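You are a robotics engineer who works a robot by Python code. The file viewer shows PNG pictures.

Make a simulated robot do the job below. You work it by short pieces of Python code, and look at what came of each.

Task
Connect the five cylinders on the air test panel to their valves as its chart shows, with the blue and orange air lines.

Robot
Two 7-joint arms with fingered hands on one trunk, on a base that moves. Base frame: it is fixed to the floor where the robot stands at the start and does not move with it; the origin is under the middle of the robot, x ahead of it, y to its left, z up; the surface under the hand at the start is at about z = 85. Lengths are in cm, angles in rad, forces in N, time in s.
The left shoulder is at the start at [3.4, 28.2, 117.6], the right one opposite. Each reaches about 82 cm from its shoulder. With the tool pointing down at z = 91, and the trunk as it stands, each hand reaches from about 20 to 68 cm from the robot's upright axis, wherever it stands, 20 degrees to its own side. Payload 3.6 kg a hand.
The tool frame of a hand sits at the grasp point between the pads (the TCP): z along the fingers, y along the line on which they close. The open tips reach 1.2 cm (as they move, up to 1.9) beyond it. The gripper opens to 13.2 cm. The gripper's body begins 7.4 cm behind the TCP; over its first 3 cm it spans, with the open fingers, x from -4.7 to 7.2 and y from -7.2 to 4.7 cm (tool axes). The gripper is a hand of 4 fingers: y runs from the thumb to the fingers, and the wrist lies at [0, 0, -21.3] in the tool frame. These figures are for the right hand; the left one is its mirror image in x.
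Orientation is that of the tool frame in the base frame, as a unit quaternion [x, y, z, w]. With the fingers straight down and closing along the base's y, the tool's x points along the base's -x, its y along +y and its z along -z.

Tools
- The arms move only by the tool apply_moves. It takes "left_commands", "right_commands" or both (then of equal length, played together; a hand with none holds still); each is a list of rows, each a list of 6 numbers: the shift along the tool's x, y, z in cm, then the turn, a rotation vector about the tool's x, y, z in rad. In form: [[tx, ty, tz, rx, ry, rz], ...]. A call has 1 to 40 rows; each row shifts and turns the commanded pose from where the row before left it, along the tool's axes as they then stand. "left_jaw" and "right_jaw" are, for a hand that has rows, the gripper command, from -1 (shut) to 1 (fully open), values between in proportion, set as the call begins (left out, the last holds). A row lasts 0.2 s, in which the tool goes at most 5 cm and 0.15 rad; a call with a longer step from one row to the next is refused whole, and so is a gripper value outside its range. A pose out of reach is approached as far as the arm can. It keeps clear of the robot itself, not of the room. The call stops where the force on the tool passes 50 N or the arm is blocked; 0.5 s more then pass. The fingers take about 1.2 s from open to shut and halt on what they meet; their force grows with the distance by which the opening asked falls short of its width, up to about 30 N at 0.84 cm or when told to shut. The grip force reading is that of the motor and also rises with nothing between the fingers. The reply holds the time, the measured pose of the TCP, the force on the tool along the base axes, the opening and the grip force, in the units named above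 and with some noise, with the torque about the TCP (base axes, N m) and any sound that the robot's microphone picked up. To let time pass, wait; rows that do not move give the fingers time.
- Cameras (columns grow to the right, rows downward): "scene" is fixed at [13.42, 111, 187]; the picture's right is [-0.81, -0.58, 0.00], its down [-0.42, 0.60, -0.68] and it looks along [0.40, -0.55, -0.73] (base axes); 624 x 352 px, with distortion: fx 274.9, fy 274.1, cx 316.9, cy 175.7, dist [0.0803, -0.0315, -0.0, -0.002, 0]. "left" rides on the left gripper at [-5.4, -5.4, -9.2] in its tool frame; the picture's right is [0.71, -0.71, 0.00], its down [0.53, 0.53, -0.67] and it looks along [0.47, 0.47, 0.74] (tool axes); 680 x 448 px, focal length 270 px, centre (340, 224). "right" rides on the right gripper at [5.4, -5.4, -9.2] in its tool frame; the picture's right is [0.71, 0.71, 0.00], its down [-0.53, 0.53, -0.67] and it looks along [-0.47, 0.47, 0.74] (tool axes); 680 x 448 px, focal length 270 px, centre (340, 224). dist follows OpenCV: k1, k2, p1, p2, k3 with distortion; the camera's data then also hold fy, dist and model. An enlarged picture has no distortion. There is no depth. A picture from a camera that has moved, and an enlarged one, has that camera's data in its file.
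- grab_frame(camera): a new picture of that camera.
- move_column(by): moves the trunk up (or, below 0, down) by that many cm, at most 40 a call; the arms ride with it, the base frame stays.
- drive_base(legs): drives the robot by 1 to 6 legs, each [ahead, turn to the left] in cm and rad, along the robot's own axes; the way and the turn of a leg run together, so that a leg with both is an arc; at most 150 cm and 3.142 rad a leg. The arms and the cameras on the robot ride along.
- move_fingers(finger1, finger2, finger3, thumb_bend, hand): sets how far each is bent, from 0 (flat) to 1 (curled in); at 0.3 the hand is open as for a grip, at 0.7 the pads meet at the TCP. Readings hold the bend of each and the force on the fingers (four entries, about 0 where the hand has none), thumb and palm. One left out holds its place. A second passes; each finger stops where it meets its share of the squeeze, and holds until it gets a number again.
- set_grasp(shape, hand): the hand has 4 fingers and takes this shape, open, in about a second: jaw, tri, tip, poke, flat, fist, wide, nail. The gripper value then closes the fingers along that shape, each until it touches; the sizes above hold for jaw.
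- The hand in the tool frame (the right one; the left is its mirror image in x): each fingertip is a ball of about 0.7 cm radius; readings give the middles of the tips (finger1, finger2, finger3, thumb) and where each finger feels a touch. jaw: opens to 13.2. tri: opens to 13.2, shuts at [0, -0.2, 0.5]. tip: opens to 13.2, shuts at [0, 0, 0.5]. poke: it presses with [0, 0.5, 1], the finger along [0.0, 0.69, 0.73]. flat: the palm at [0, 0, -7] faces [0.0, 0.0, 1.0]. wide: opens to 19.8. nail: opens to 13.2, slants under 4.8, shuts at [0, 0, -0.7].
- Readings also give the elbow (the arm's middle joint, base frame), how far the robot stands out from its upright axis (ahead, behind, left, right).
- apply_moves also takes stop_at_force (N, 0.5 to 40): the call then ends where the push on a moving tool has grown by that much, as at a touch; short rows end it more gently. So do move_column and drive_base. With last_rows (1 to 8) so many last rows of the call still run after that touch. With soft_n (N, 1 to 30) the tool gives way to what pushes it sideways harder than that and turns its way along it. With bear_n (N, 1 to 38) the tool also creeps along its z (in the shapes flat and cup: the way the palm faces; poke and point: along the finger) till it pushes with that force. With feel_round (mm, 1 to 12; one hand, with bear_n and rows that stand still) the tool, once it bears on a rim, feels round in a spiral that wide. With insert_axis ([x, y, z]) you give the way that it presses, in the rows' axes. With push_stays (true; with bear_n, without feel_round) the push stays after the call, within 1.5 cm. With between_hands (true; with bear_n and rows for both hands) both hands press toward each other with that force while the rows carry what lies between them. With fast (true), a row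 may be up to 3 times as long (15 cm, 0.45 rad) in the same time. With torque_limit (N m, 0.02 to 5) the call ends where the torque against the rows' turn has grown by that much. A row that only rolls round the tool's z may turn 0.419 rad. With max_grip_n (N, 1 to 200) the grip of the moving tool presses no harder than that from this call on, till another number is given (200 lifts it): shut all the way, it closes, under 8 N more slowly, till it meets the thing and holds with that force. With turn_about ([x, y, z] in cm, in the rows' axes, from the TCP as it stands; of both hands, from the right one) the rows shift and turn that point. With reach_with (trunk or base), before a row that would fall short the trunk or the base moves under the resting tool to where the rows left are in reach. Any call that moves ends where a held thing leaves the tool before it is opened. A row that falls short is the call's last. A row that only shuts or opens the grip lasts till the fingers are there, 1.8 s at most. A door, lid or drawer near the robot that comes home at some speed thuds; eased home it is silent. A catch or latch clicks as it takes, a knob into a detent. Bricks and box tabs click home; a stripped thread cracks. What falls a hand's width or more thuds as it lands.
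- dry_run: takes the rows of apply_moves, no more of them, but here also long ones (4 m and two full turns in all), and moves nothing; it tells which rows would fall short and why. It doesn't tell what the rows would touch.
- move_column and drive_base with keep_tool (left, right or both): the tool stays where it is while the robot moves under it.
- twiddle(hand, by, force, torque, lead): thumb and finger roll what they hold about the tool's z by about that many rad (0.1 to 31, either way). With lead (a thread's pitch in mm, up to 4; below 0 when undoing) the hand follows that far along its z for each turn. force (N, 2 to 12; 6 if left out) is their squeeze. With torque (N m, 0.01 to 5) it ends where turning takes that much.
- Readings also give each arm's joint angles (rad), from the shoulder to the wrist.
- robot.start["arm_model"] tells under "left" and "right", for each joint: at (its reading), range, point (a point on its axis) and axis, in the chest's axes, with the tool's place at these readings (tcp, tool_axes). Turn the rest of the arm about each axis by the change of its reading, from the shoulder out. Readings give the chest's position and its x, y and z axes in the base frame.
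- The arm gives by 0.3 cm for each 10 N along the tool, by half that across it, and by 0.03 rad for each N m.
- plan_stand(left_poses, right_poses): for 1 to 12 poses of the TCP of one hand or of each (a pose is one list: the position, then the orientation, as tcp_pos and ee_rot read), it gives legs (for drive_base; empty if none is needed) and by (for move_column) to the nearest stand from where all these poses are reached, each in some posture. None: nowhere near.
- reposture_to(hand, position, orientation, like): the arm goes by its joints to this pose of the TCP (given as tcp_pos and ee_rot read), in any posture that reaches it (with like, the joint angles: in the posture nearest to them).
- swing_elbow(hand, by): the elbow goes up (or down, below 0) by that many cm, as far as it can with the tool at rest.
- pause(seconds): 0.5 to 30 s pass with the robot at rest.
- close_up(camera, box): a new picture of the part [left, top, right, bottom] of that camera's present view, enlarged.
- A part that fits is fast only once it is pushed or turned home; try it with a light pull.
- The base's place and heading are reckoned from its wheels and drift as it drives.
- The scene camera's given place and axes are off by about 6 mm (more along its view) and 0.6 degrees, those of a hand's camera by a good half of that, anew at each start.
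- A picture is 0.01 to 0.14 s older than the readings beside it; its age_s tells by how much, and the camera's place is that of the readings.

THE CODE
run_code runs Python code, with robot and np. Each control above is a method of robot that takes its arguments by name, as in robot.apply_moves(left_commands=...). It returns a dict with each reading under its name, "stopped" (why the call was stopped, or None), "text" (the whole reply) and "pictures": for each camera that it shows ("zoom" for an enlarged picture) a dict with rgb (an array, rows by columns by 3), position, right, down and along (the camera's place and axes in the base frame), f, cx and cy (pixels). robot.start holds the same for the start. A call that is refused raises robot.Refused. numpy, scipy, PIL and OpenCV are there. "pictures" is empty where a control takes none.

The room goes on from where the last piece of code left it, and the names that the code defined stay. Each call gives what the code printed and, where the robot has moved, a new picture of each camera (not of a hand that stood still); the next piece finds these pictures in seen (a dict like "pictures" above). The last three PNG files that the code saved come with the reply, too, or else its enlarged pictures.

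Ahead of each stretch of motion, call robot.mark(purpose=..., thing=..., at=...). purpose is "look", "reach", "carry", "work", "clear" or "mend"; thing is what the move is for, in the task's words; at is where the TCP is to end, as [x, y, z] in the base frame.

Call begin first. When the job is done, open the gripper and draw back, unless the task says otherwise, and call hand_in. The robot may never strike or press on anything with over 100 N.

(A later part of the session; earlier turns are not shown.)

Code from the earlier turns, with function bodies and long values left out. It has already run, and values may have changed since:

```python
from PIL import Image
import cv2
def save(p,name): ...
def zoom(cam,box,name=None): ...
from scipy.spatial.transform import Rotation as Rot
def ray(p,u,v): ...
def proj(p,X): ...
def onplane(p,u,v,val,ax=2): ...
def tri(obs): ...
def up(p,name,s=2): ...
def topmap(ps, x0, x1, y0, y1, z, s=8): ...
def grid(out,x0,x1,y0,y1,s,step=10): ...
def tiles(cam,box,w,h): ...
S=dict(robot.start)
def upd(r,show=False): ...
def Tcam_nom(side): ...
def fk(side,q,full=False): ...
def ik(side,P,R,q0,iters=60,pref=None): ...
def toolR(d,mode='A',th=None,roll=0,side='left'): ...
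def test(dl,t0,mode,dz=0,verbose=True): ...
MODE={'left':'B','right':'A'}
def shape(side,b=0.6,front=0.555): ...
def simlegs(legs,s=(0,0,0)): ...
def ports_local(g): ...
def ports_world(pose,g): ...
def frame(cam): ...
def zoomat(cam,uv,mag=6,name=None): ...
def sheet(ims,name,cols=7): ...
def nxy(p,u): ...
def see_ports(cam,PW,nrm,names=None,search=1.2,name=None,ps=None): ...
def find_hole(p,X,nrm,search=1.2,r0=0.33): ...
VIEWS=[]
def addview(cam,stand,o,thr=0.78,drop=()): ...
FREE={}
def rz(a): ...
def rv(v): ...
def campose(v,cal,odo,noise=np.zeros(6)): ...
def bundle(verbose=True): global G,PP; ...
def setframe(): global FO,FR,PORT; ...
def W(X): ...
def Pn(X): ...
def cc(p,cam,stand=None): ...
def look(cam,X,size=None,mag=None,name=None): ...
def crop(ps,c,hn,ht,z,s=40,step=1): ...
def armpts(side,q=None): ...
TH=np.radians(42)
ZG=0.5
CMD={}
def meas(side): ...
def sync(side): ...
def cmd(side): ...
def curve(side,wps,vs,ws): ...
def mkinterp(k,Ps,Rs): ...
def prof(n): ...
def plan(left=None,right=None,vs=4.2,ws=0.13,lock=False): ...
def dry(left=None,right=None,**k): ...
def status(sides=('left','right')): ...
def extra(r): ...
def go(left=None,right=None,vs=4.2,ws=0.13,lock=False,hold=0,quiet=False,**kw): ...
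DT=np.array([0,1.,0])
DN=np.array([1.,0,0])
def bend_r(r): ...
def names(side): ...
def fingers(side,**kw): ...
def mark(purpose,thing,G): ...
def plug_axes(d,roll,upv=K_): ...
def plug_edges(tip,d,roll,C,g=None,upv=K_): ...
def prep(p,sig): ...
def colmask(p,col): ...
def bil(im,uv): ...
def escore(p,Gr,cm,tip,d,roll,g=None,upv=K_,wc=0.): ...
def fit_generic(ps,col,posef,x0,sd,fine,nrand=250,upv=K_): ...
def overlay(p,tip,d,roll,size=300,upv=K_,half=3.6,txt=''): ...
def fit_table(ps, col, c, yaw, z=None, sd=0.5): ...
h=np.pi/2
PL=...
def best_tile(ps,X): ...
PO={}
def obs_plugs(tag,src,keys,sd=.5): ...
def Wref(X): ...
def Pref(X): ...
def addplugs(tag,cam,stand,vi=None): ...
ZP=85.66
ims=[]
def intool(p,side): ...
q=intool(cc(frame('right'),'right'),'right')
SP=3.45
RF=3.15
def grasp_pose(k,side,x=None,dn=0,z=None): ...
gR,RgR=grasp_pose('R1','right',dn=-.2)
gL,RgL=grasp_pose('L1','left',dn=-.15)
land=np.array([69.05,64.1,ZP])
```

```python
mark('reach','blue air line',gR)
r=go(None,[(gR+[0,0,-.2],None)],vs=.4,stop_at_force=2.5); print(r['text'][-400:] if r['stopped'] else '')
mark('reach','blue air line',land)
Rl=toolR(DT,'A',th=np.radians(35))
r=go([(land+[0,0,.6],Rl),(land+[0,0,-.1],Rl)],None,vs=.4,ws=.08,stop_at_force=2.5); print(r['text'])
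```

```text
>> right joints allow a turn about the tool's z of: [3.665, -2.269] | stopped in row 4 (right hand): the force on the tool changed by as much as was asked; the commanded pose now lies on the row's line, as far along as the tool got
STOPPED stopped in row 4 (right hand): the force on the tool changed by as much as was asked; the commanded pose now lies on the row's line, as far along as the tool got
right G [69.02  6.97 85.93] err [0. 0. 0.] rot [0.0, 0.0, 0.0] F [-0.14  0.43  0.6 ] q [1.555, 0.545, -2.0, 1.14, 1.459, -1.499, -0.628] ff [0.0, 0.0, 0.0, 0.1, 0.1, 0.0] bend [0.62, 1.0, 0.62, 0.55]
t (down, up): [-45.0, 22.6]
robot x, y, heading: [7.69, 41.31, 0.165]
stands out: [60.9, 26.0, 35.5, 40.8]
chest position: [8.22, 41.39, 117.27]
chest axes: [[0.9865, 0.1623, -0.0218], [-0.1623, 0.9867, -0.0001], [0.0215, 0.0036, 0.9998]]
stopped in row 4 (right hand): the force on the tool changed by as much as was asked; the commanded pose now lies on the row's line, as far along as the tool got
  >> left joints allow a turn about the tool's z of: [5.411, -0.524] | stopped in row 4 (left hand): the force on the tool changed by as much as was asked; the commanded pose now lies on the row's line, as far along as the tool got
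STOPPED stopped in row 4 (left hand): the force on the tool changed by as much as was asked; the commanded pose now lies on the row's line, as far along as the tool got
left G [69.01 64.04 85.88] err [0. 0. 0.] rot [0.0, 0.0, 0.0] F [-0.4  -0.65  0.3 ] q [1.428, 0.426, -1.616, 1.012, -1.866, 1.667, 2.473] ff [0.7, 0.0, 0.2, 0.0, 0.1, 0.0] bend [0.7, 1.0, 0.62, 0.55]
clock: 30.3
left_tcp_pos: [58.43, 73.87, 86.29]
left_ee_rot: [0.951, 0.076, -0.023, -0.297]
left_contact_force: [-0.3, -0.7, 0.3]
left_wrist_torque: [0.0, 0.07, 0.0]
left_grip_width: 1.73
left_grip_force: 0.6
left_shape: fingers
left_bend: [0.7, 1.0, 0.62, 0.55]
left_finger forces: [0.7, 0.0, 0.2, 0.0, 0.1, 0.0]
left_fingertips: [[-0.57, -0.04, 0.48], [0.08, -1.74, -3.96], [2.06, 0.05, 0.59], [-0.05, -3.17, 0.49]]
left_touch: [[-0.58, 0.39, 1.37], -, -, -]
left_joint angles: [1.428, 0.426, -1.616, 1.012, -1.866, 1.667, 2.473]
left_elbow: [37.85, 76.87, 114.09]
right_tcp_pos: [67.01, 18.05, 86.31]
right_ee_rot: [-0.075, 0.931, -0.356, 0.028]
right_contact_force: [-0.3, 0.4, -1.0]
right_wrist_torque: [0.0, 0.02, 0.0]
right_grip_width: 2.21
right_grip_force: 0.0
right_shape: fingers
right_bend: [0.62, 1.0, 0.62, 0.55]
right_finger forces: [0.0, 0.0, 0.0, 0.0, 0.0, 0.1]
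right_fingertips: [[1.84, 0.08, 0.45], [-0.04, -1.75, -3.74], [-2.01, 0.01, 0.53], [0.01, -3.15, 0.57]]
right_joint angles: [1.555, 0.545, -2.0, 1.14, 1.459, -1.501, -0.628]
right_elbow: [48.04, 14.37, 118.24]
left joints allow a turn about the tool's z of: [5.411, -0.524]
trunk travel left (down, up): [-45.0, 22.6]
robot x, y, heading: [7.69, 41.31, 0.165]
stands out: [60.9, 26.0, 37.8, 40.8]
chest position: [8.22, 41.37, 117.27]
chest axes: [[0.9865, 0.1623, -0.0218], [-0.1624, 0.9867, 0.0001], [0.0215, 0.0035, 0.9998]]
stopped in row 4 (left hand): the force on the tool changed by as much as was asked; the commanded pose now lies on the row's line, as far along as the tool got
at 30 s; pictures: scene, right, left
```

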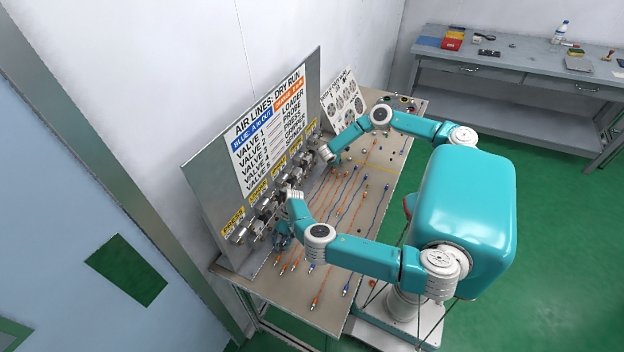

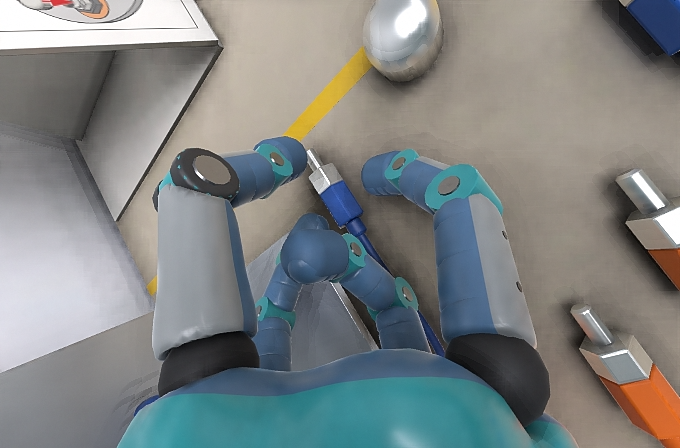

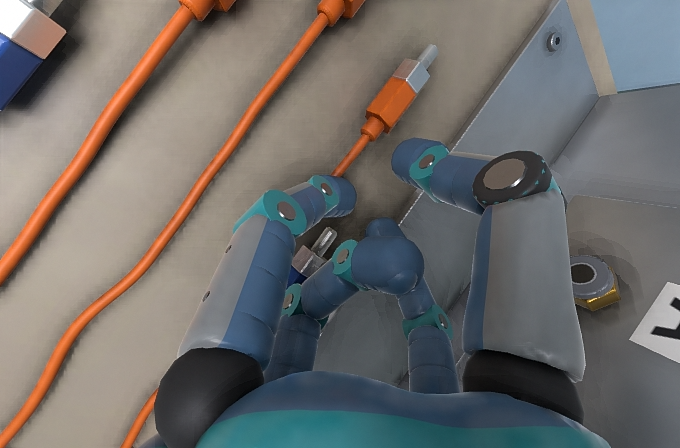

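```python
ZT=85.93
mark('reach','blue air line',gL)
fingers('left',finger1=bend_r(1.95))
gL[2]=ZT+.03
r=go([((land+gL)/2*[1,1,0]+[0,0,ZT+.05],Rl),(gL,RgL)],None,vs=1.5,ws=.08)
def pinch(side,b=0.74):
    a,c=names(side)[0]; r=fingers(side,**{a:b,c:b}); print('  touch',r.get(side+'_touch'),'width',r[side+'_grip_width'],'force',r[side+'_grip_force']); return r
mark('reach','blue air line',gR)
r=pinch('right')
sheet([np.asarray(look(s,cmd(s)[0],10)['rgb']).astype(np.uint8) for s in('left','right')],'a.png',2)
```

```text
left [0.63, 1.0, 0.62, 0.55] [[-1.85, -0.03, 0.52], [0.08, -1.74, -3.96], [1.99, -0.02, 0.59], [-0.05, -3.17, 0.49]] [0.0, 0.0, 2.2, 0.1, 0.0, 0.1] F [ 0.9  -0.04  1.7 ] None
  >> left joints allow a turn about the tool's z of: [5.411, -0.524]
left G [69.04 59.54 85.94] err [ 0.09  0.12 -0.02] rot [0.004, -0.001, -0.0] F [-0.2   0.03  0.  ] q [1.449, 0.194, -1.667, 0.766, -1.892, 1.745, 2.449] ff [0.0, 0.0, 0.0, 0.0, 0.0, 0.0] bend [0.62, 1.0, 0.62, 0.55]
right [0.67, 1.0, 0.67, 0.55] [[1.03, 0.05, 0.62], [-0.04, -1.75, -3.74], [-1.14, 0.0, 0.61], [0.01, -3.15, 0.57]] [6.5, 0.0, 6.4, 0.0, 0.1, 0.0] F [0.06 0.4  1.9 ] None
  touch [[0.71, 0.06, 0.71], None, [-0.87, 0.09, 0.75], None] width 1.84 force 6.2
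at 33 s; pictures: scene, right, left, a.png
```

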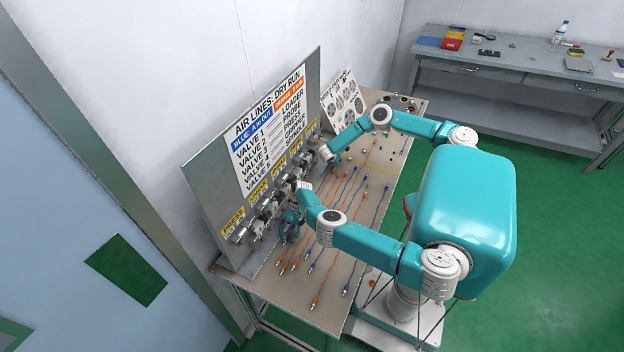

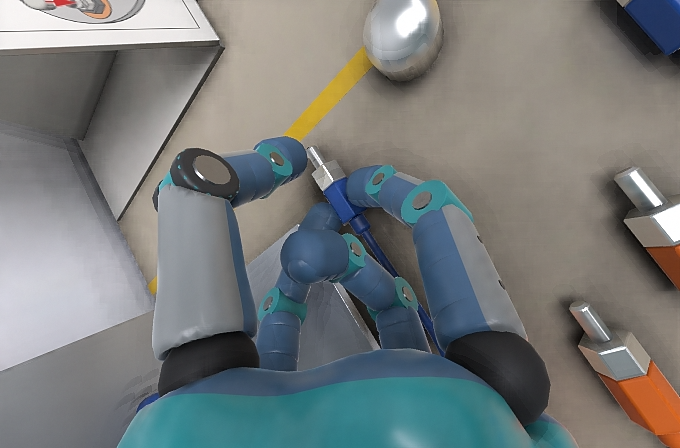

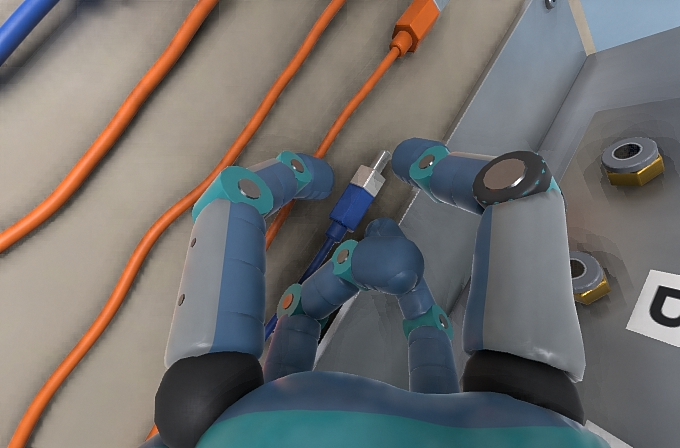

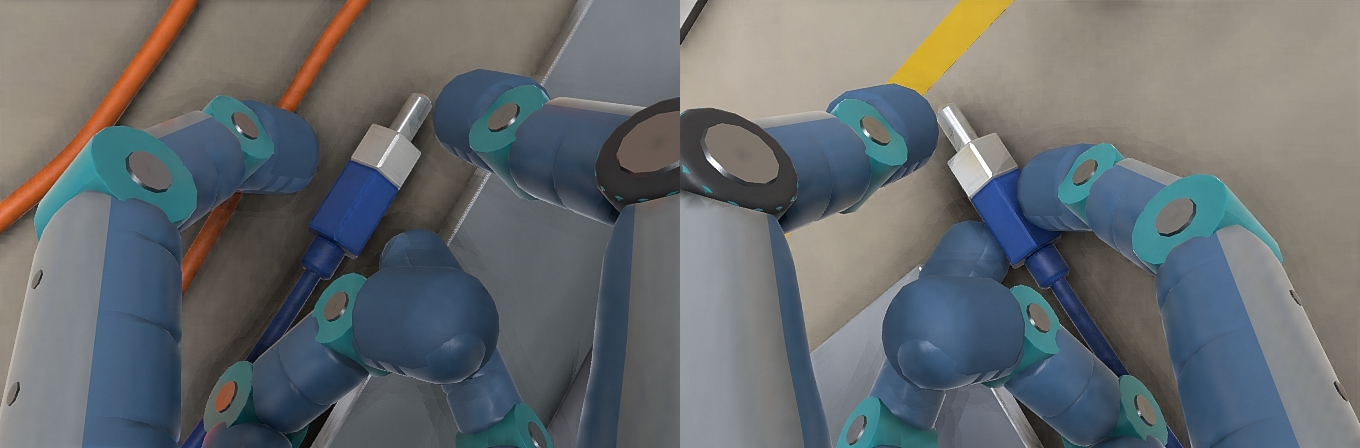

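```python
mark('reach','blue air line',gL)
r=pinch('left',0.85)
print('right now',r['right_finger forces'],r['right_fingertips'],r.get('right_touch'),r['right_grip_force'])
```

```text
left [0.7, 1.0, 0.7, 0.55] [[-0.93, 0.04, 0.16], [0.08, -1.74, -3.96], [0.95, -0.03, 0.05], [-0.04, -3.11, 0.55]] [9.1, 0.1, 9.0, 0.0, 0.1, 0.0] F [ 0.46 -0.27  0.2 ] None
  touch [[-0.63, -0.02, 0.68], None, [0.7, 0.11, 0.66], None] width 1.8 force 8.9
right now [6.6, 0.1, 6.3, 0.1, 0.0, 0.1] [[1.03, 0.05, 0.62], [-0.04, -1.75, -3.74], [-1.14, 0.0, 0.61], [0.01, -3.15, 0.57]] [[0.71, 0.07, 0.77], None, [-0.77, 0.08, 0.84], None] 6.8
at 35 s; pictures: scene, left
```

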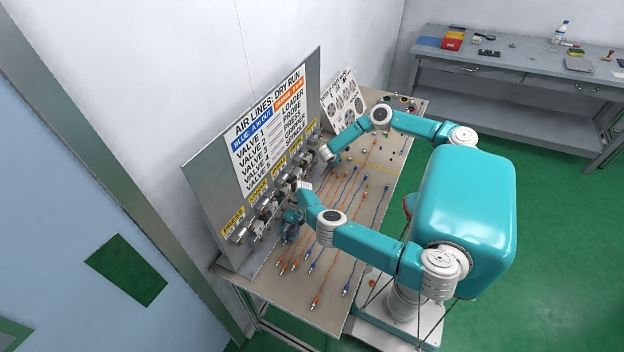

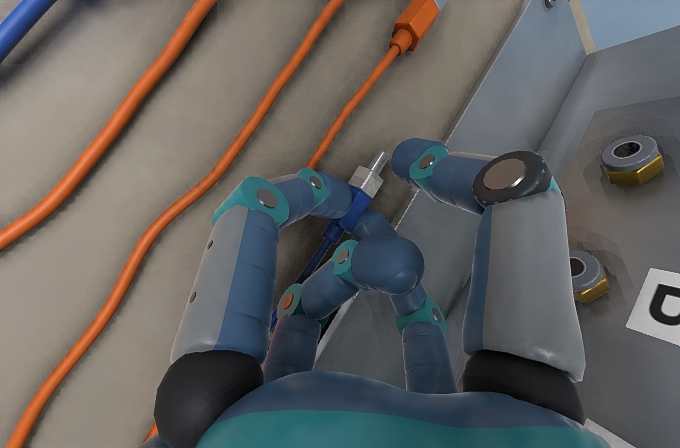

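```python
def dirv(a): return np.array([np.cos(a),np.sin(a),0])
def TR(side,yaw,th=None,roll=0): return toolR(dirv(yaw),MODE[side],th=th,roll=roll,side=side)
def pre(port,gap=2.2): return PORT[port]-DN*(SP+gap)+[0,0,.25]
gl,gr=cmd('left')[0],cmd('right')[0]
wl=[(gl+[-1.2,-.4,5],TR('left',h)),([65,65,102],TR('left',.85)),(pre('PsO'),TR('left',0))]
wr=[(gr+[-1.2,1.2,5],TR('right',-h)),([65,26,98],TR('right',-.85)),(pre('3A'),TR('right',0))]
o=dry(wl,wr,vs=3.2,lock=True)
mark('carry','blue air line to valve 3 A and PRESS OUT',pre('3A'))
r=go(wl,wr,vs=3.2,lock=True)
for s in('left','right'): print(S[s+'_fingertips'],S.get(s+'_touch'))
sheet([np.asarray(look(s,cmd(s)[0]+DN*2.5,10)['rgb']).astype(np.uint8) for s in('left','right')],'a.png',2)
p=look('scene',np.array([66,58,95]),50,name='b')
```

```text
17 rows; every row is in reach
left fingertips at the last pose, as now bent (base frame): [[56.1, 86.7, 105.0], [54.8, 85.6, 109.1], [56.4, 84.8, 105.0], [58.8, 86.2, 106.8]]
right fingertips at the last pose, as now bent (base frame): [[61.2, 54.9, 92.1], [59.4, 55.7, 96.5], [60.9, 57.0, 92.1], [63.2, 56.3, 94.3]]
  >> left joints allow a turn about the tool's z of: [5.411, -0.524] | right joints allow a turn about the tool's z of: [3.665, -2.269] | stopped in row 3 (right hand): the held thing left the tool; the commanded pose is now the measured one
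STOPPED stopped in row 3 (right hand): the held thing left the tool; the commanded pose is now the measured one
left G [68.51 59.23 88.76] err [0. 0. 0.] rot [0.0, 0.0, 0.0] F [-0.82 -0.08 -0.4 ] q [1.496, 0.257, -1.644, 0.897, -1.864, 1.803, 2.496] ff [9.0, 0.0, 8.8, 0.0, 0.1, 0.1] bend [0.7, 1.0, 0.7, 0.55]
right G [68.5   7.5  88.77] err [0. 0. 0.] rot [0.0, 0.0, 0.0] F [-0.81  0.02  0.1 ] q [1.604, 0.592, -1.965, 1.227, 1.468, -1.56, -0.604] ff [0.0, 0.0, 0.0, 0.1, 0.1, 0.0] bend [0.72, 1.0, 0.71, 0.55]
[[-0.93, 0.04, 0.16], [0.08, -1.74, -3.96], [0.95, -0.03, 0.05], [-0.04, -3.11, 0.55]] [[-0.67, 0.05, 0.71], None, [0.78, 0.11, 0.7], None]
[[0.43, 0.03, 0.3], [-0.04, -1.75, -3.74], [-0.53, 0.03, 0.3], [0.01, -3.15, 0.57]] [[0.71, 0.07, 0.77], None, [-0.77, 0.08, 0.84], None]
at 36 s; pictures: scene, right, left, a.png, b.png
```

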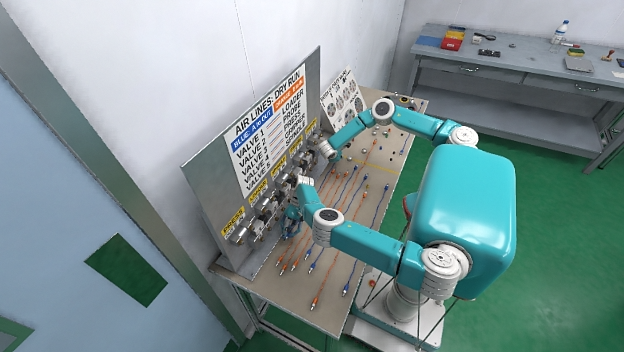

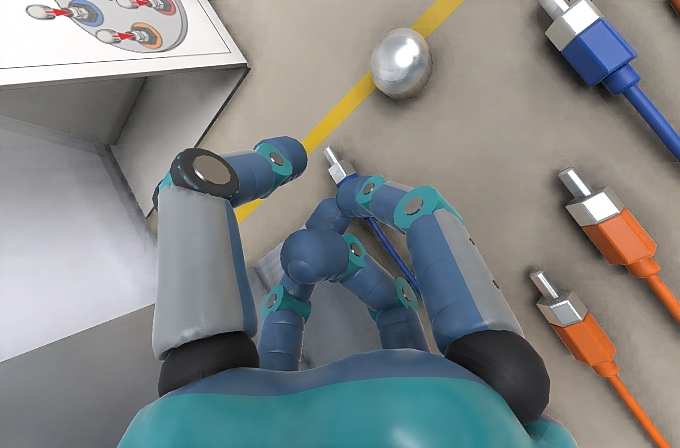

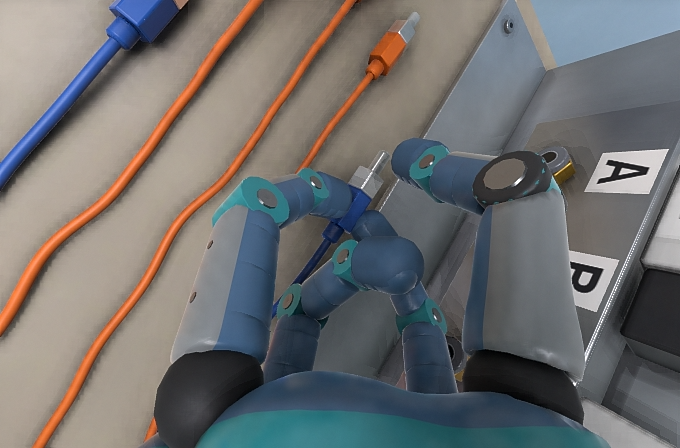

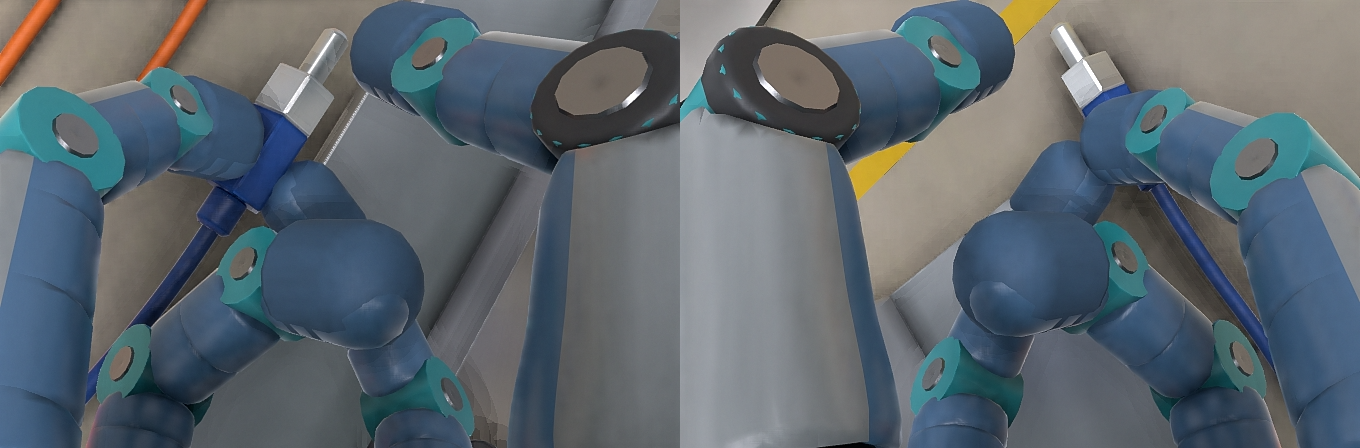

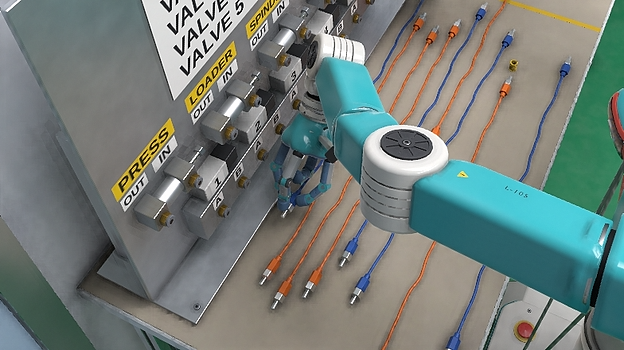

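```python
mark('mend','blue air line (right plug slipped)',gR)
fingers('right',finger1=bend_r(1.95),finger3=bend_r(1.95))
p=look('right',np.array([69.2,6.2,ZP]),8)
x,sc,pose=fit_table([p],'b',(69.1,5.9),-h); print(x,sc)
def hand_frame(side):
    g,R=cmd(side); f=-R[:,1] if MODE[side]=='A' else (R[:,0] if side=='right' else -R[:,0])
    d=np.sin(TH)*R[:,2]+np.cos(TH)*f; u=-np.cos(TH)*R[:,2]+np.sin(TH)*f
    return g,np.stack([d,np.cross(u,d),u],1)   # forward, left, up
def fit_hand(side,col,show=True):
    g,F=hand_frame(side); p=look(side,g+F[:,0]*1.3,7.5)
    def posef(x):  # x: forward of s=SP point, up, pitch, roll, yaw, lateral
        d=F@np.array([np.cos(x[2])*np.cos(x[4]),np.cos(x[2])*np.sin(x[4]),np.sin(x[2])]); return g+F@np.array([x[0],0,x[1]])+SP*d,d,x[3]
    x,sc=fit_generic([p],col,posef,[0,-.2,0,0,0],[.3,.2,.1,.3,.04],[.06,.06,.04,.12,.02],nrand=400,upv=F[:,2])
    tip,d,ro=posef(x); print(side,'in hand',x,'sc %.2f'%sc,'tip(f,l,u)',F.T@(tip-g))
    return dict(x=x,sc=sc,tip=F.T@(tip-g),d=F.T@d,im=overlay(p,tip,d,ro,size=400,upv=F[:,2],txt=side),p=p)
H=fit_hand('left','b')
sheet([overlay(p,*pose,size=400),H['im']],'a.png')
```

```text
right [0.63, 1.0, 0.62, 0.55] [[1.86, -0.02, 0.49], [-0.04, -1.75, -3.74], [-1.87, -0.02, 0.51], [0.01, -3.15, 0.57]] [0.1, 0.0, 0.0, 0.1, 0.0, 0.1] F [ 0.24 -0.44  0.3 ] None
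[68.9   5.67 -1.59] 0.9479652233613584
left in hand [-0.03 -0.49  0.13 -0.09  0.04] sc 0.86 tip(f,l,u) [ 3.38  0.14 -0.03]
at 37 s; pictures: scene, right, a.png
```

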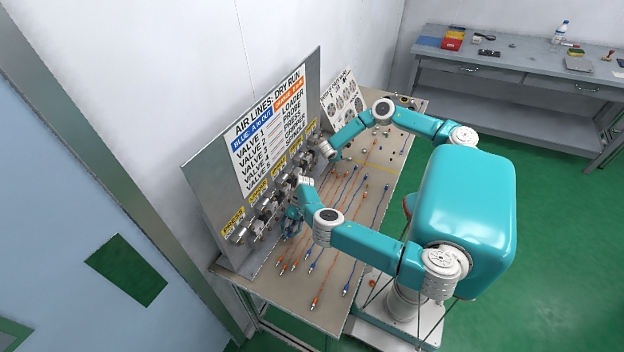

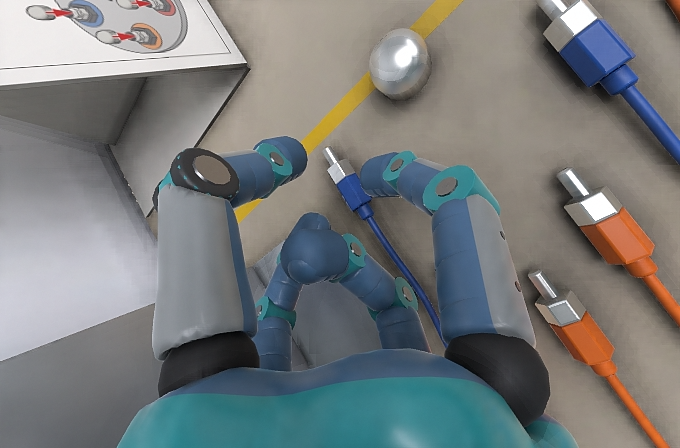

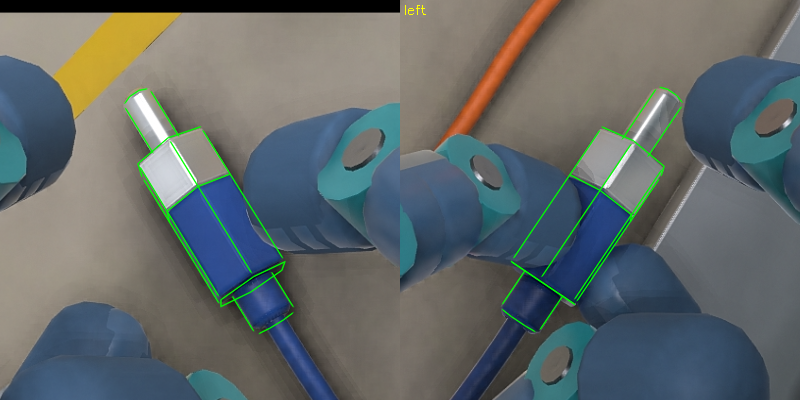

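```python
gR,RgR=grasp_pose('R1','right',x=x,dn=-.03,z=85.72)
mark('mend','blue air line (right plug)',gR)
r=go(None,[(gR+[0,0,1.2],RgR),(gR,RgR)],vs=1.0,hold=2)
print(r.get('right_mean force'),r.get('right_touch'),r['right_fingertips'])
r=pinch('right',0.9); status(['right'])
H=fit_hand('right','b'); sheet([H['im']],'a.png')
```

```text
>> right joints allow a turn about the tool's z of: [3.665, -2.269]
right G [68.76  6.85 85.88] err [-0.14  0.    0.16] rot [-0.005, -0.001, 0.003] F [ 0.82  0.08 -0.1 ] q [1.536, 0.543, -1.97, 1.124, 1.447, -1.534, -0.614] ff [0.0, 0.1, 0.0, 0.0, 0.0, 0.0] bend [0.62, 1.0, 0.62, 0.55]
[-0.13, 0.17, 0.08] None [[2.1, 0.05, 0.56], [-0.04, -1.75, -3.74], [-2.05, -0.01, 0.44], [0.03, -3.2, 0.48]]
right [0.7, 1.0, 0.7, 0.55] [[0.98, -0.02, 0.22], [-0.04, -1.75, -3.74], [-0.98, 0.05, 0.21], [-0.06, -3.02, 0.46]] [8.0, 0.1, 8.2, 0.0, 0.1, 0.0] F [ 0.56 -1.    0.2 ] None
  touch [[0.69, 0.13, 0.37], None, [-0.55, 0.06, 0.49], None] width 1.85 force 8.2
right G [68.76  6.83 85.91] err [-0.14 -0.02  0.19] rot [-0.005, -0.001, 0.003] F [ 0.56 -1.    0.2 ] q [1.536, 0.545, -1.97, 1.124, 1.447, -1.534, -0.614] ff [8.0, 0.1, 8.2, 0.0, 0.1, 0.0] bend [0.7, 1.0, 0.7, 0.55]
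right in hand [-0.06 -0.47  0.06 -0.01 -0.03] sc 0.94 tip(f,l,u) [ 3.38 -0.1  -0.28]
at 39 s; pictures: scene, right, a.png
```

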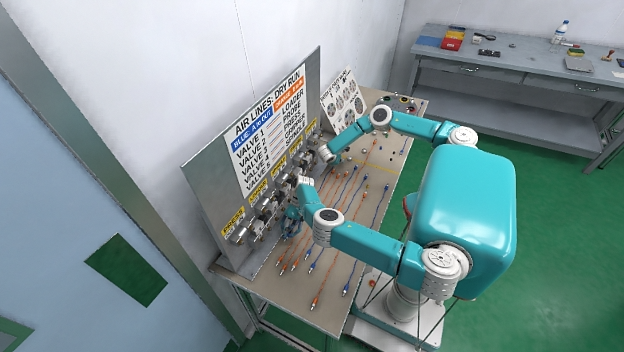

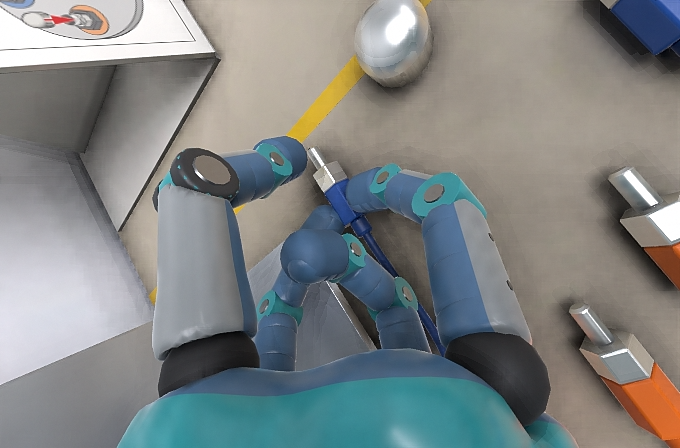

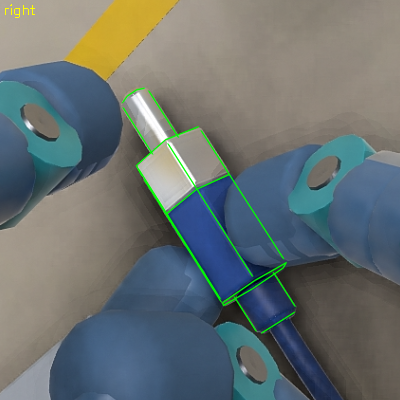

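```python
P,R=CMD['right']; CMD['right']=(P+FR@np.array([-.13,0,.16]),R)
mark('mend','blue air line (right plug)',gR)
r=go(None,[(cmd('right')[0]+[0,0,-.3],None)],vs=.4,hold=2); print(r.get('right_mean force'),r.get('right_touch'),r['right_fingertips'])
gl,gr=cmd('left')[0],cmd('right')[0]
wl=[(gl+[-.8,-.2,3],TR('left',h)),([65,65,102],TR('left',.85)),(pre('PsO'),TR('left',0))]
wr=[(gr+[-1.2,1.2,5],TR('right',-h)),([65,26,98],TR('right',-.85)),(pre('3A'),TR('right',0))]
mark('carry','blue air line to valve 3 A and PRESS OUT',pre('3A'))
r=go(wl,wr,vs=3.2,lock=True)
for s in('left','right'): print(r[s+'_fingertips'],r.get(s+'_touch'))
sheet([np.asarray(look(s,cmd(s)[0]+DN*2.5,10)['rgb']).astype(np.uint8) for s in('left','right')],'a.png',2)
p=look('scene',np.array([66,58,95]),50,name='b')
```

```text
>> right joints allow a turn about the tool's z of: [3.665, -2.269]
right G [68.75  6.84 85.83] err [-0.01 -0.01  0.25] rot [-0.009, -0.001, 0.001] F [ 0.   -1.32  6.5 ] q [1.532, 0.541, -1.97, 1.119, 1.443, -1.536, -0.613] ff [11.0, 0.1, 10.9, 0.0, 0.0, 0.0] bend [0.7, 1.0, 0.7, 0.55]
[0.18, -0.63, 5.82] [[0.7, 0.05, 0.38], None, [-0.51, 0.12, 0.43], None] [[0.98, -0.02, 0.22], [-0.04, -1.75, -3.74], [-0.98, 0.05, 0.21], [-0.06, -3.02, 0.46]]
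  >> left joints allow a turn about the tool's z of: [4.363, -1.92] | right joints allow a turn about the tool's z of: [5.061, -1.047]
left G [ 68.54  75.78 104.76] err [-0.33 -0.02  0.03] rot [-0.004, -0.004, -0.001] F [-0.04 -0.9   0.1 ] q [1.747, 1.491, -1.791, 2.021, -2.039, 0.817, 1.152] ff [8.4, 0.1, 8.2, 0.0, 0.0, 0.1] bend [0.71, 1.0, 0.7, 0.55]
right G [68.61 45.67 91.97] err [-0.24  0.03 -0.26] rot [-0.002, -0.001, 0.002] F [ 0.75 -0.42 -0.4 ] q [1.815, 0.148, -1.864, 1.377, 1.047, -1.087, -1.239] ff [7.6, 0.0, 7.8, 0.0, 0.0, 0.0] bend [0.7, 1.0, 0.71, 0.55]
[[-0.93, 0.04, 0.16], [0.08, -1.74, -3.96], [0.95, -0.03, 0.05], [-0.04, -3.11, 0.55]] [[-0.72, 0.12, 0.7], None, [0.81, 0.09, 0.74], None]
[[1.07, -0.06, 0.04], [-0.04, -1.75, -3.74], [-0.94, 0.03, 0.03], [-0.06, -3.02, 0.46]] [[0.62, 0.14, 0.52], None, [-0.7, 0.14, 0.49], None]
at 44 s; pictures: scene, right, left, a.png, b.png
```

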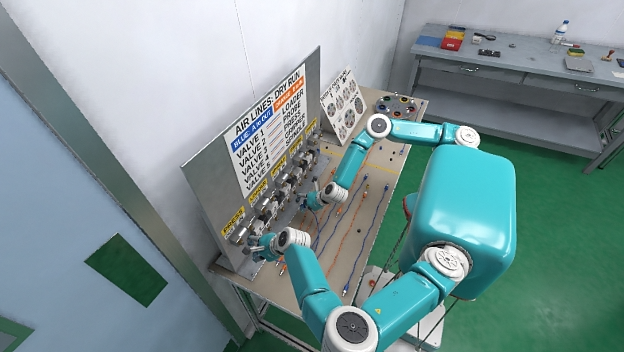

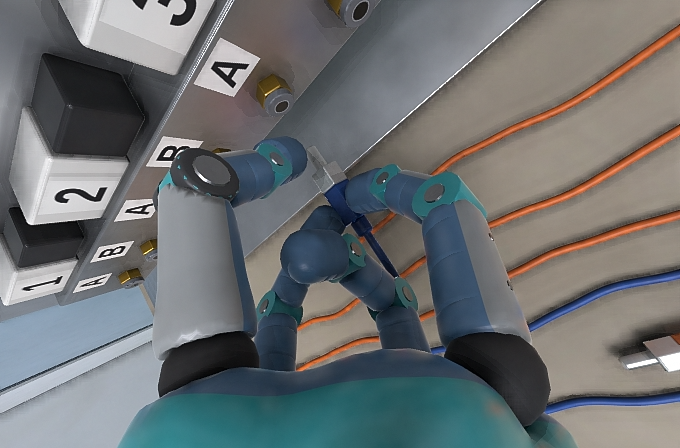

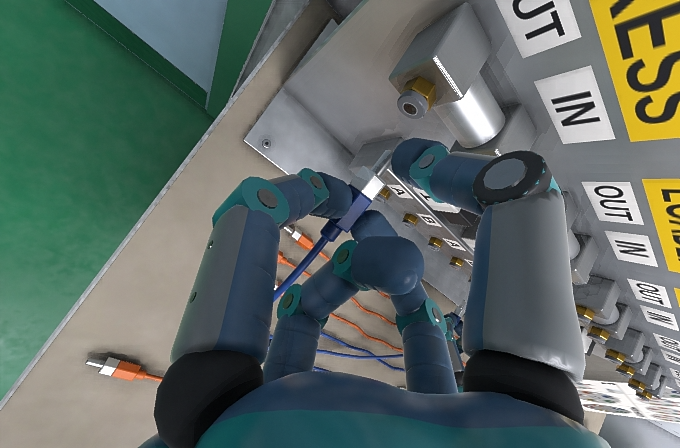

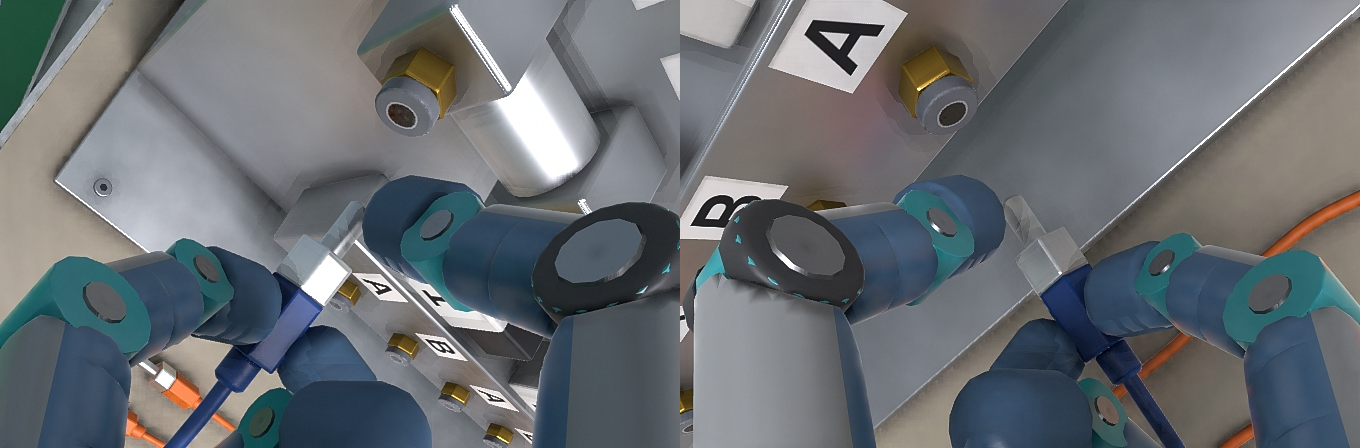

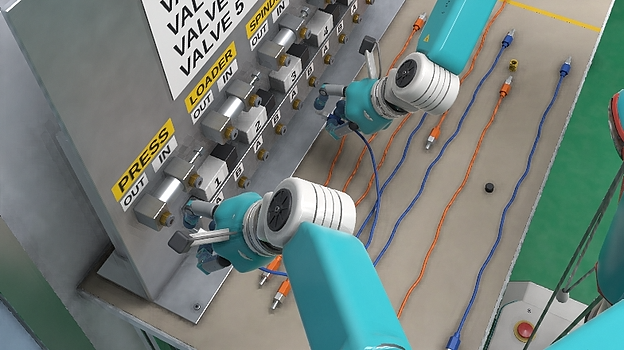

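```python
CTL={'left':[],'right':[]}
def rawcam(p): return np.array(p['position'],float),np.stack([p[k] for k in('right','down','along')],1)
def logcam(side,p=None):
    p=p or frame(side); c,Rc=rawcam(p); R=Rot.from_quat(S[side+'_ee_rot']).as_matrix()
    CTL[side].append((R.T@(c-np.array(S[side+'_tcp_pos'])),R.T@Rc)); return CTL[side][-1]
for s in('left','right'):
    c,Rc=logcam(s); print(s,c,np.round(Rc.T,4).tolist())
    P,R=CMD[s]; print('  vs cmd',R.T@(rawcam(frame(s))[0]-P))
PWw={k:W(v) for k,v in PORT.items()}
oR=see_ports('right',PWw,FR[:,0],search=.8,name='a.png'); oL=see_ports('left',PWw,FR[:,0],search=.8,name='b.png')
print(addview('right',1,oR,.8),addview('left',1,oL,.8))
bundle(); setframe()
sheet([np.asarray(look('scene',cmd(s)[0]+DN*3,mag=6)['rgb']).astype(np.uint8) for s in('left','right')],'c.png',2)
```

```text
left [-5.43 -5.53 -9.18] [[0.7071, -0.7072, 0.0008], [0.5268, 0.5258, -0.6677], [0.4719, 0.4725, 0.7444]]
  vs cmd [-5.45 -5.25 -9.43]
right [ 5.42 -5.57 -9.07] [[0.7062, 0.708, 0.0029], [-0.5246, 0.5261, -0.6694], [-0.4755, 0.4712, 0.7429]]
  vs cmd [ 5.38 -5.22 -9.04]
['3A', '1A'] ['2B', '1B', 'PrI', 'PrO', 'SpI', 'PsO']
scene 0 38 rms mm 0.14 noise [ 0. -0. -0.] [-0.0, -0.0, 0.0]
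right 0 22 rms mm 0.14 noise [ 0.02  0.01 -0.01] [-0.0005, 0.0013, -0.0005]
right 1 13 rms mm 0.16 noise [-0.   -0.02  0.01] [0.0003, -0.0005, 0.0001]
left 0 4 rms mm 0.07 noise [-0.01 -0.02 -0.  ] [0.0005, -0.0003, 0.0006]
left 1 2 rms mm 0.03 noise [-0.    0.01  0.01] [-0.0003, -0.0002, 0.0001]
left 1 6 rms mm 0.03 noise [ 0.01  0.   -0.01] [0.0001, 0.0002, 0.0001]
right 1 3 rms mm 0.07 noise [-0.02  0.   -0.  ] [0.0, -0.0004, 0.0]
right 1 2 rms mm 0.02 noise [0.   0.01 0.  ] [-0.0001, -0.0005, 0.0006]
left 1 6 rms mm 0.05 noise [-0.01 -0.    0.02] [-0.0003, -0.0001, -0.001]
PP [70.6  30.91 92.02  0.15] 8.721356231122803 G [5.249, 14.197, 5.996, -6.381, 12.508, 0.005]
{'scene': [0.234, -0.593, -0.103, -0.001, -0.004, 0.003], 'left': [-0.353, -0.185, 0.306, 0.0, -0.007, -0.003], 'right': [-0.159, 0.086, -0.077, -0.004, -0.001, 0.003]}
{0: [0.513, 0.386, -0.018], 1: [0.0, 0.0, 0.0]}
at 44 s; pictures: a.png, b.png, c.png
```

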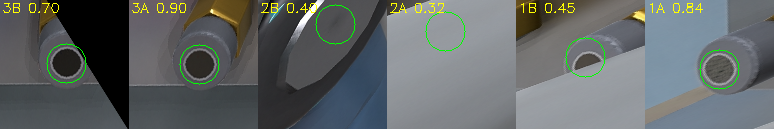

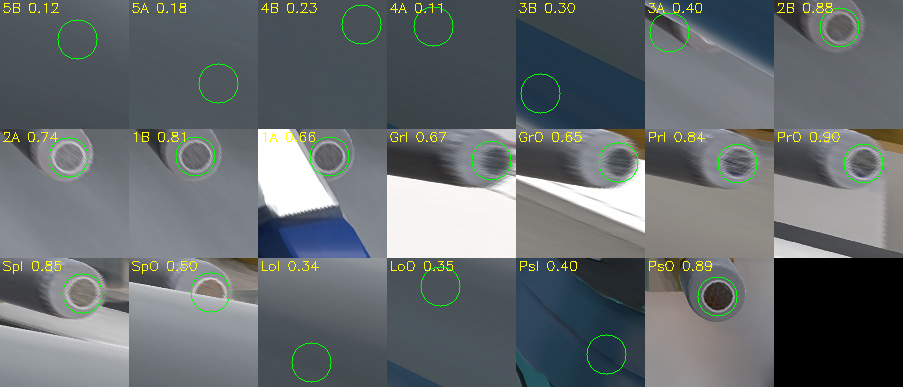

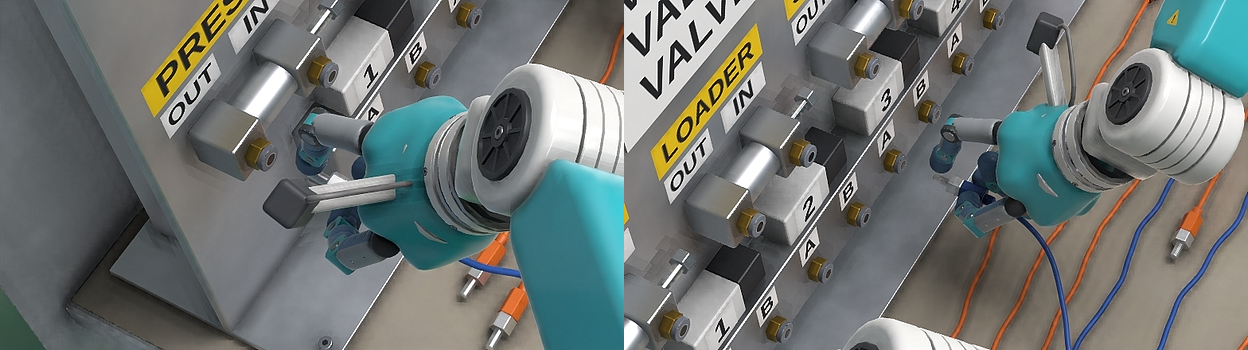

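```python
def camT(side):
    s=1 if side=='right' else -1
    al=np.array([-.4714*s,.4714,.7454]); al/=np.linalg.norm(al); ri=np.array([1,s,0])/np.sqrt(2)
    return np.array([5.4*s,-5.4,-9.2]),np.stack([ri,np.cross(al,ri),al],1)
def sync(side):
    p=frame(side); c,Rc=rawcam(p); U,_,Vt=np.linalg.svd(Rc); Rc=U@Vt; t,Rt=camT(side); R=Rc@Rt.T; CMD[side]=(c-R@t,R)
for s in('left','right'):
    old=cmd(s); sync(s); print(s,cmd(s)[0],'was',old[0],'meas',meas(s)[0],Rot.from_matrix(cmd(s)[1]@old[1].T).as_rotvec().round(4).tolist())
def fit_hand(side,col,scene=False,x0=None,lat=0.):
    g,F=hand_frame(side); p=look(side,g+F[:,0]*1.3,7.5); ps=[p]
    if scene: ps.append(look('scene',g+F[:,0]*2,mag=6))
    def posef(x):  # forward, up, pitch, roll, (yaw, lateral)
        ya,la=(x[4],x[5]) if scene else (0.,lat)
        d=F@np.array([np.cos(x[2])*np.cos(ya),np.cos(x[2])*np.sin(ya),np.sin(x[2])]); return g+F@np.array([x[0],la,x[1]])+SP*d,d,x[3]
    n=6 if scene else 4
    x,sc=fit_generic(ps,col,posef,([0,-.3,0,0,0,0] if x0 is None else x0)[:n],[.25,.2,.08,.3,.02,.05][:n],[.06,.06,.04,.12,.02,.04][:n],nrand=400,upv=F[:,2])
    tip,d,ro=posef(x); print(side,'in hand',np.round(x,3).tolist(),'sc %.2f'%sc,'tip(f,l,u)',F.T@(tip-g),'tip',tip)
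    return dict(x=x,sc=sc,tip=F.T@(tip-g),d=F.T@d,im=[overlay(q,tip,d,ro,size=340,upv=F[:,2],txt=side) for q in ps],p=p,ps=ps)
HR=fit_hand('right','b'); HR2=fit_hand('right','b',True,list(HR['x'])+[0,0]); HL=fit_hand('left','b')
sheet(HR['im']+HR2['im']+HL['im'],'a.png',4)
q=HR2['ps'][1]; u=proj(q,cmd('right')[0]+DN*2.5).astype(int); Image.fromarray(cv2.resize(np.asarray(q['rgb']).astype(np.uint8)[u[1]-40:u[1]+40,u[0]-50:u[0]+50],None,fx=6,fy=6,interpolation=cv2.INTER_CUBIC)).save('b.png'); print(u)
```

```text
left [ 68.61  75.76 104.83] was [ 68.85  75.76 104.73] meas [ 68.52  75.74 104.76] [-0.0044, -0.0023, -0.0008]
right [68.78 45.65 92.  ] was [68.83 45.6  92.23] meas [68.59 45.62 91.97] [0.0027, -0.0004, 0.004]
right in hand [-0.236, -0.341, 0.05, -0.026] sc 0.77 tip(f,l,u) [ 3.21  0.   -0.17] tip [71.99 45.67 91.84]
right in hand [-0.259, -0.223, 0.08, -0.01, -0.013, -0.057] sc 0.74 tip(f,l,u) [ 3.18 -0.1   0.05] tip [71.96 45.57 92.06]
left in hand [-0.159, -0.319, 0.15, 0.121] sc 0.70 tip(f,l,u) [ 3.25 -0.    0.2 ] tip [ 71.86  75.76 105.03]
[304 173]
at 44 s; pictures: a.png, b.png
```

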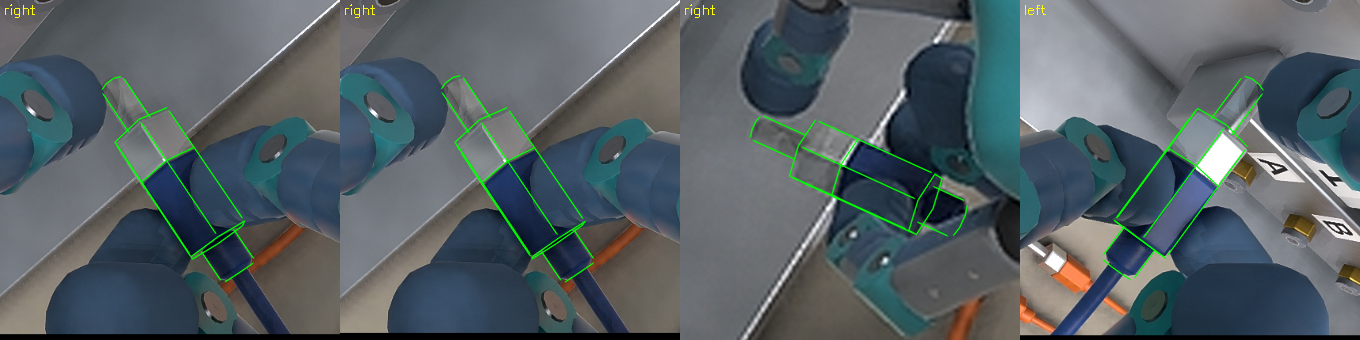

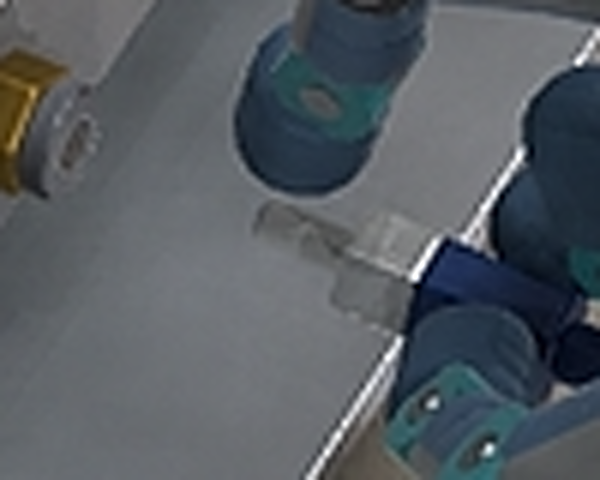

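```python
def latoff(side):
    f=np.array(S[side+'_fingertips'])
    if MODE[side]=='A': return -(f[0,0]+f[2,0])/2     # tool x = right of plug
    return (f[1,1]+f[3,1])/2*(1 if side=='left' else -1)
def aligned(side,H,port,gap,roll=0.,k=1.):
    # hand pose that puts the plug tip gap cm before the port, plug along n
    g,R=cmd(side); _,F=hand_frame(side); d=F@H['d']; ax=np.cross(d,DN); a=np.arcsin(np.linalg.norm(ax))
    Q=Rot.from_rotvec(DN*roll).as_matrix()@Rot.from_rotvec(ax/(np.linalg.norm(ax)+1e-9)*a*k).as_matrix()
    return PORT[port]-DN*gap-Q@F@H['tip'],Q@R
mark('carry','blue air line to valve 3 A',PORT['3A']-DN*3.6)
g,R=aligned('right',HR2,'3A',.4)
r=go(None,[(g,R)],vs=.9,ws=.04,hold=1); logcam('right'); old=cmd('right'); sync('right'); print('track err',cmd('right')[0]-old[0])
HR3=fit_hand('right','b',True,list(HR2['x'])); print(PORT['3A'],latoff('right'))
sheet(HR3['im'],'a.png',4)
```

```text
>> right joints allow a turn about the tool's z of: [5.061, -1.571]
right G [70.75 45.62 92.27] err [-0.18 -0.08  0.05] rot [-0.009, -0.0, -0.004] F [-0.15  0.33 -1.1 ] q [1.791, 0.147, -1.822, 1.234, 1.18, -1.044, -1.449] ff [7.8, 0.0, 7.8, 0.0, 0.1, 0.0] bend [0.7, 1.0, 0.71, 0.55]
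track err [-0.1  -0.04  0.11]
right in hand [-0.249, -0.316, 0.075, -0.006, -0.014, -0.004] sc 0.69 tip(f,l,u) [ 3.19 -0.05 -0.06] tip [74.   45.64 92.01]
[74.5  45.64 92.02] -0.06500000000000006
at 45 s; pictures: scene, right, a.png
```

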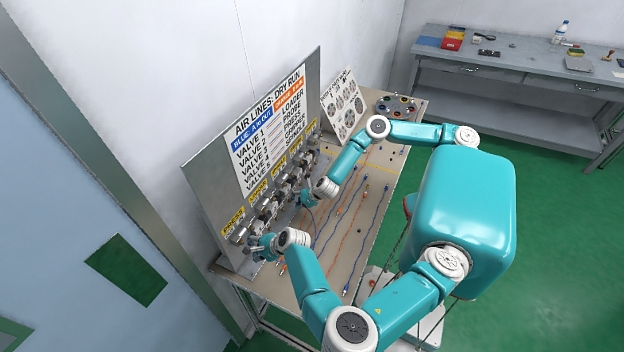

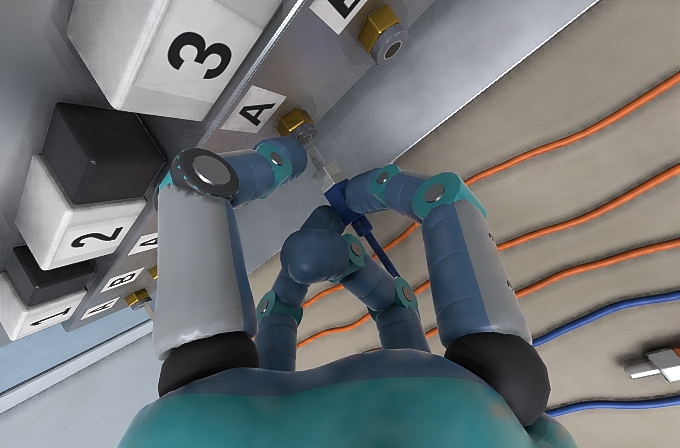

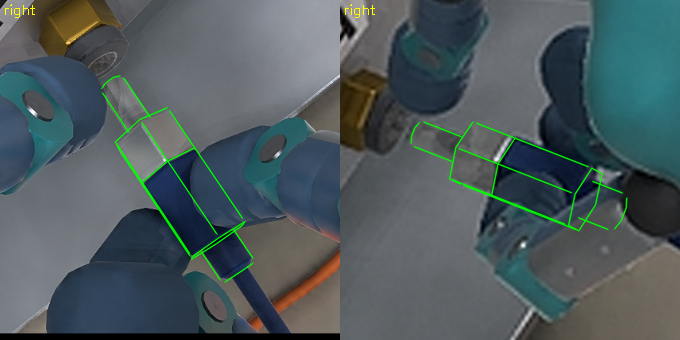

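```python
def push(side,dist,f,step=.25,vec=None,**kw):
    g,R=cmd(side); n=int(np.ceil(abs(dist)/step)); v=(DN if vec is None else np.array(vec,float))*dist/n; row=[float(a) for a in R.T@v]+[0.,0.,0.]
    r=upd(robot.apply_moves(**{side+'_commands':[row]*n},stop_at_force=f,**kw)); 
    t=[l for l in r['text'].split('\n') if l.strip() and not l.startswith(('clock','left_','right_','trunk travel','robot x','stands out','chest ','left joints','right joints'))]
    sync(side); print(side,'moved',cmd(side)[0]-g,'F',FR.T@np.array(r[side+'_contact_force']),'ff',r[side+'_finger forces'],'|',' | '.join(t)); return r
mark('work','blue air line into valve 3 A',PORT['3A']-DN*2.3)
r=push('right',2.0,11)
print(r['right_fingertips'],r.get('right_touch'))
HR4=fit_hand('right','b',True,list(HR3['x'])); sheet(HR4['im']+[cv2.resize(np.asarray(HR4['p']['rgb']).astype(np.uint8),(516,340))],'a.png',4)
```

```text
right moved [ 1.75 -0.    0.16] F [-5.26 -0.    1.4 ] ff [9.7, 0.0, 9.3, 0.1, 0.1, 0.1] | 
[[0.89, 0.03, 0.11], [-0.04, -1.75, -3.74], [-0.94, 0.03, 0.03], [-0.06, -3.02, 0.46]] [[0.56, 0.4, 0.69], None, [-0.62, 0.25, 0.79], None]
right in hand [-0.836, -0.503, 0.017, 0.142, 0.005, -0.082] sc 0.55 tip(f,l,u) [ 2.61 -0.06 -0.44] tip [75.15 45.63 91.83]
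at 47 s; pictures: scene, right, a.png
```

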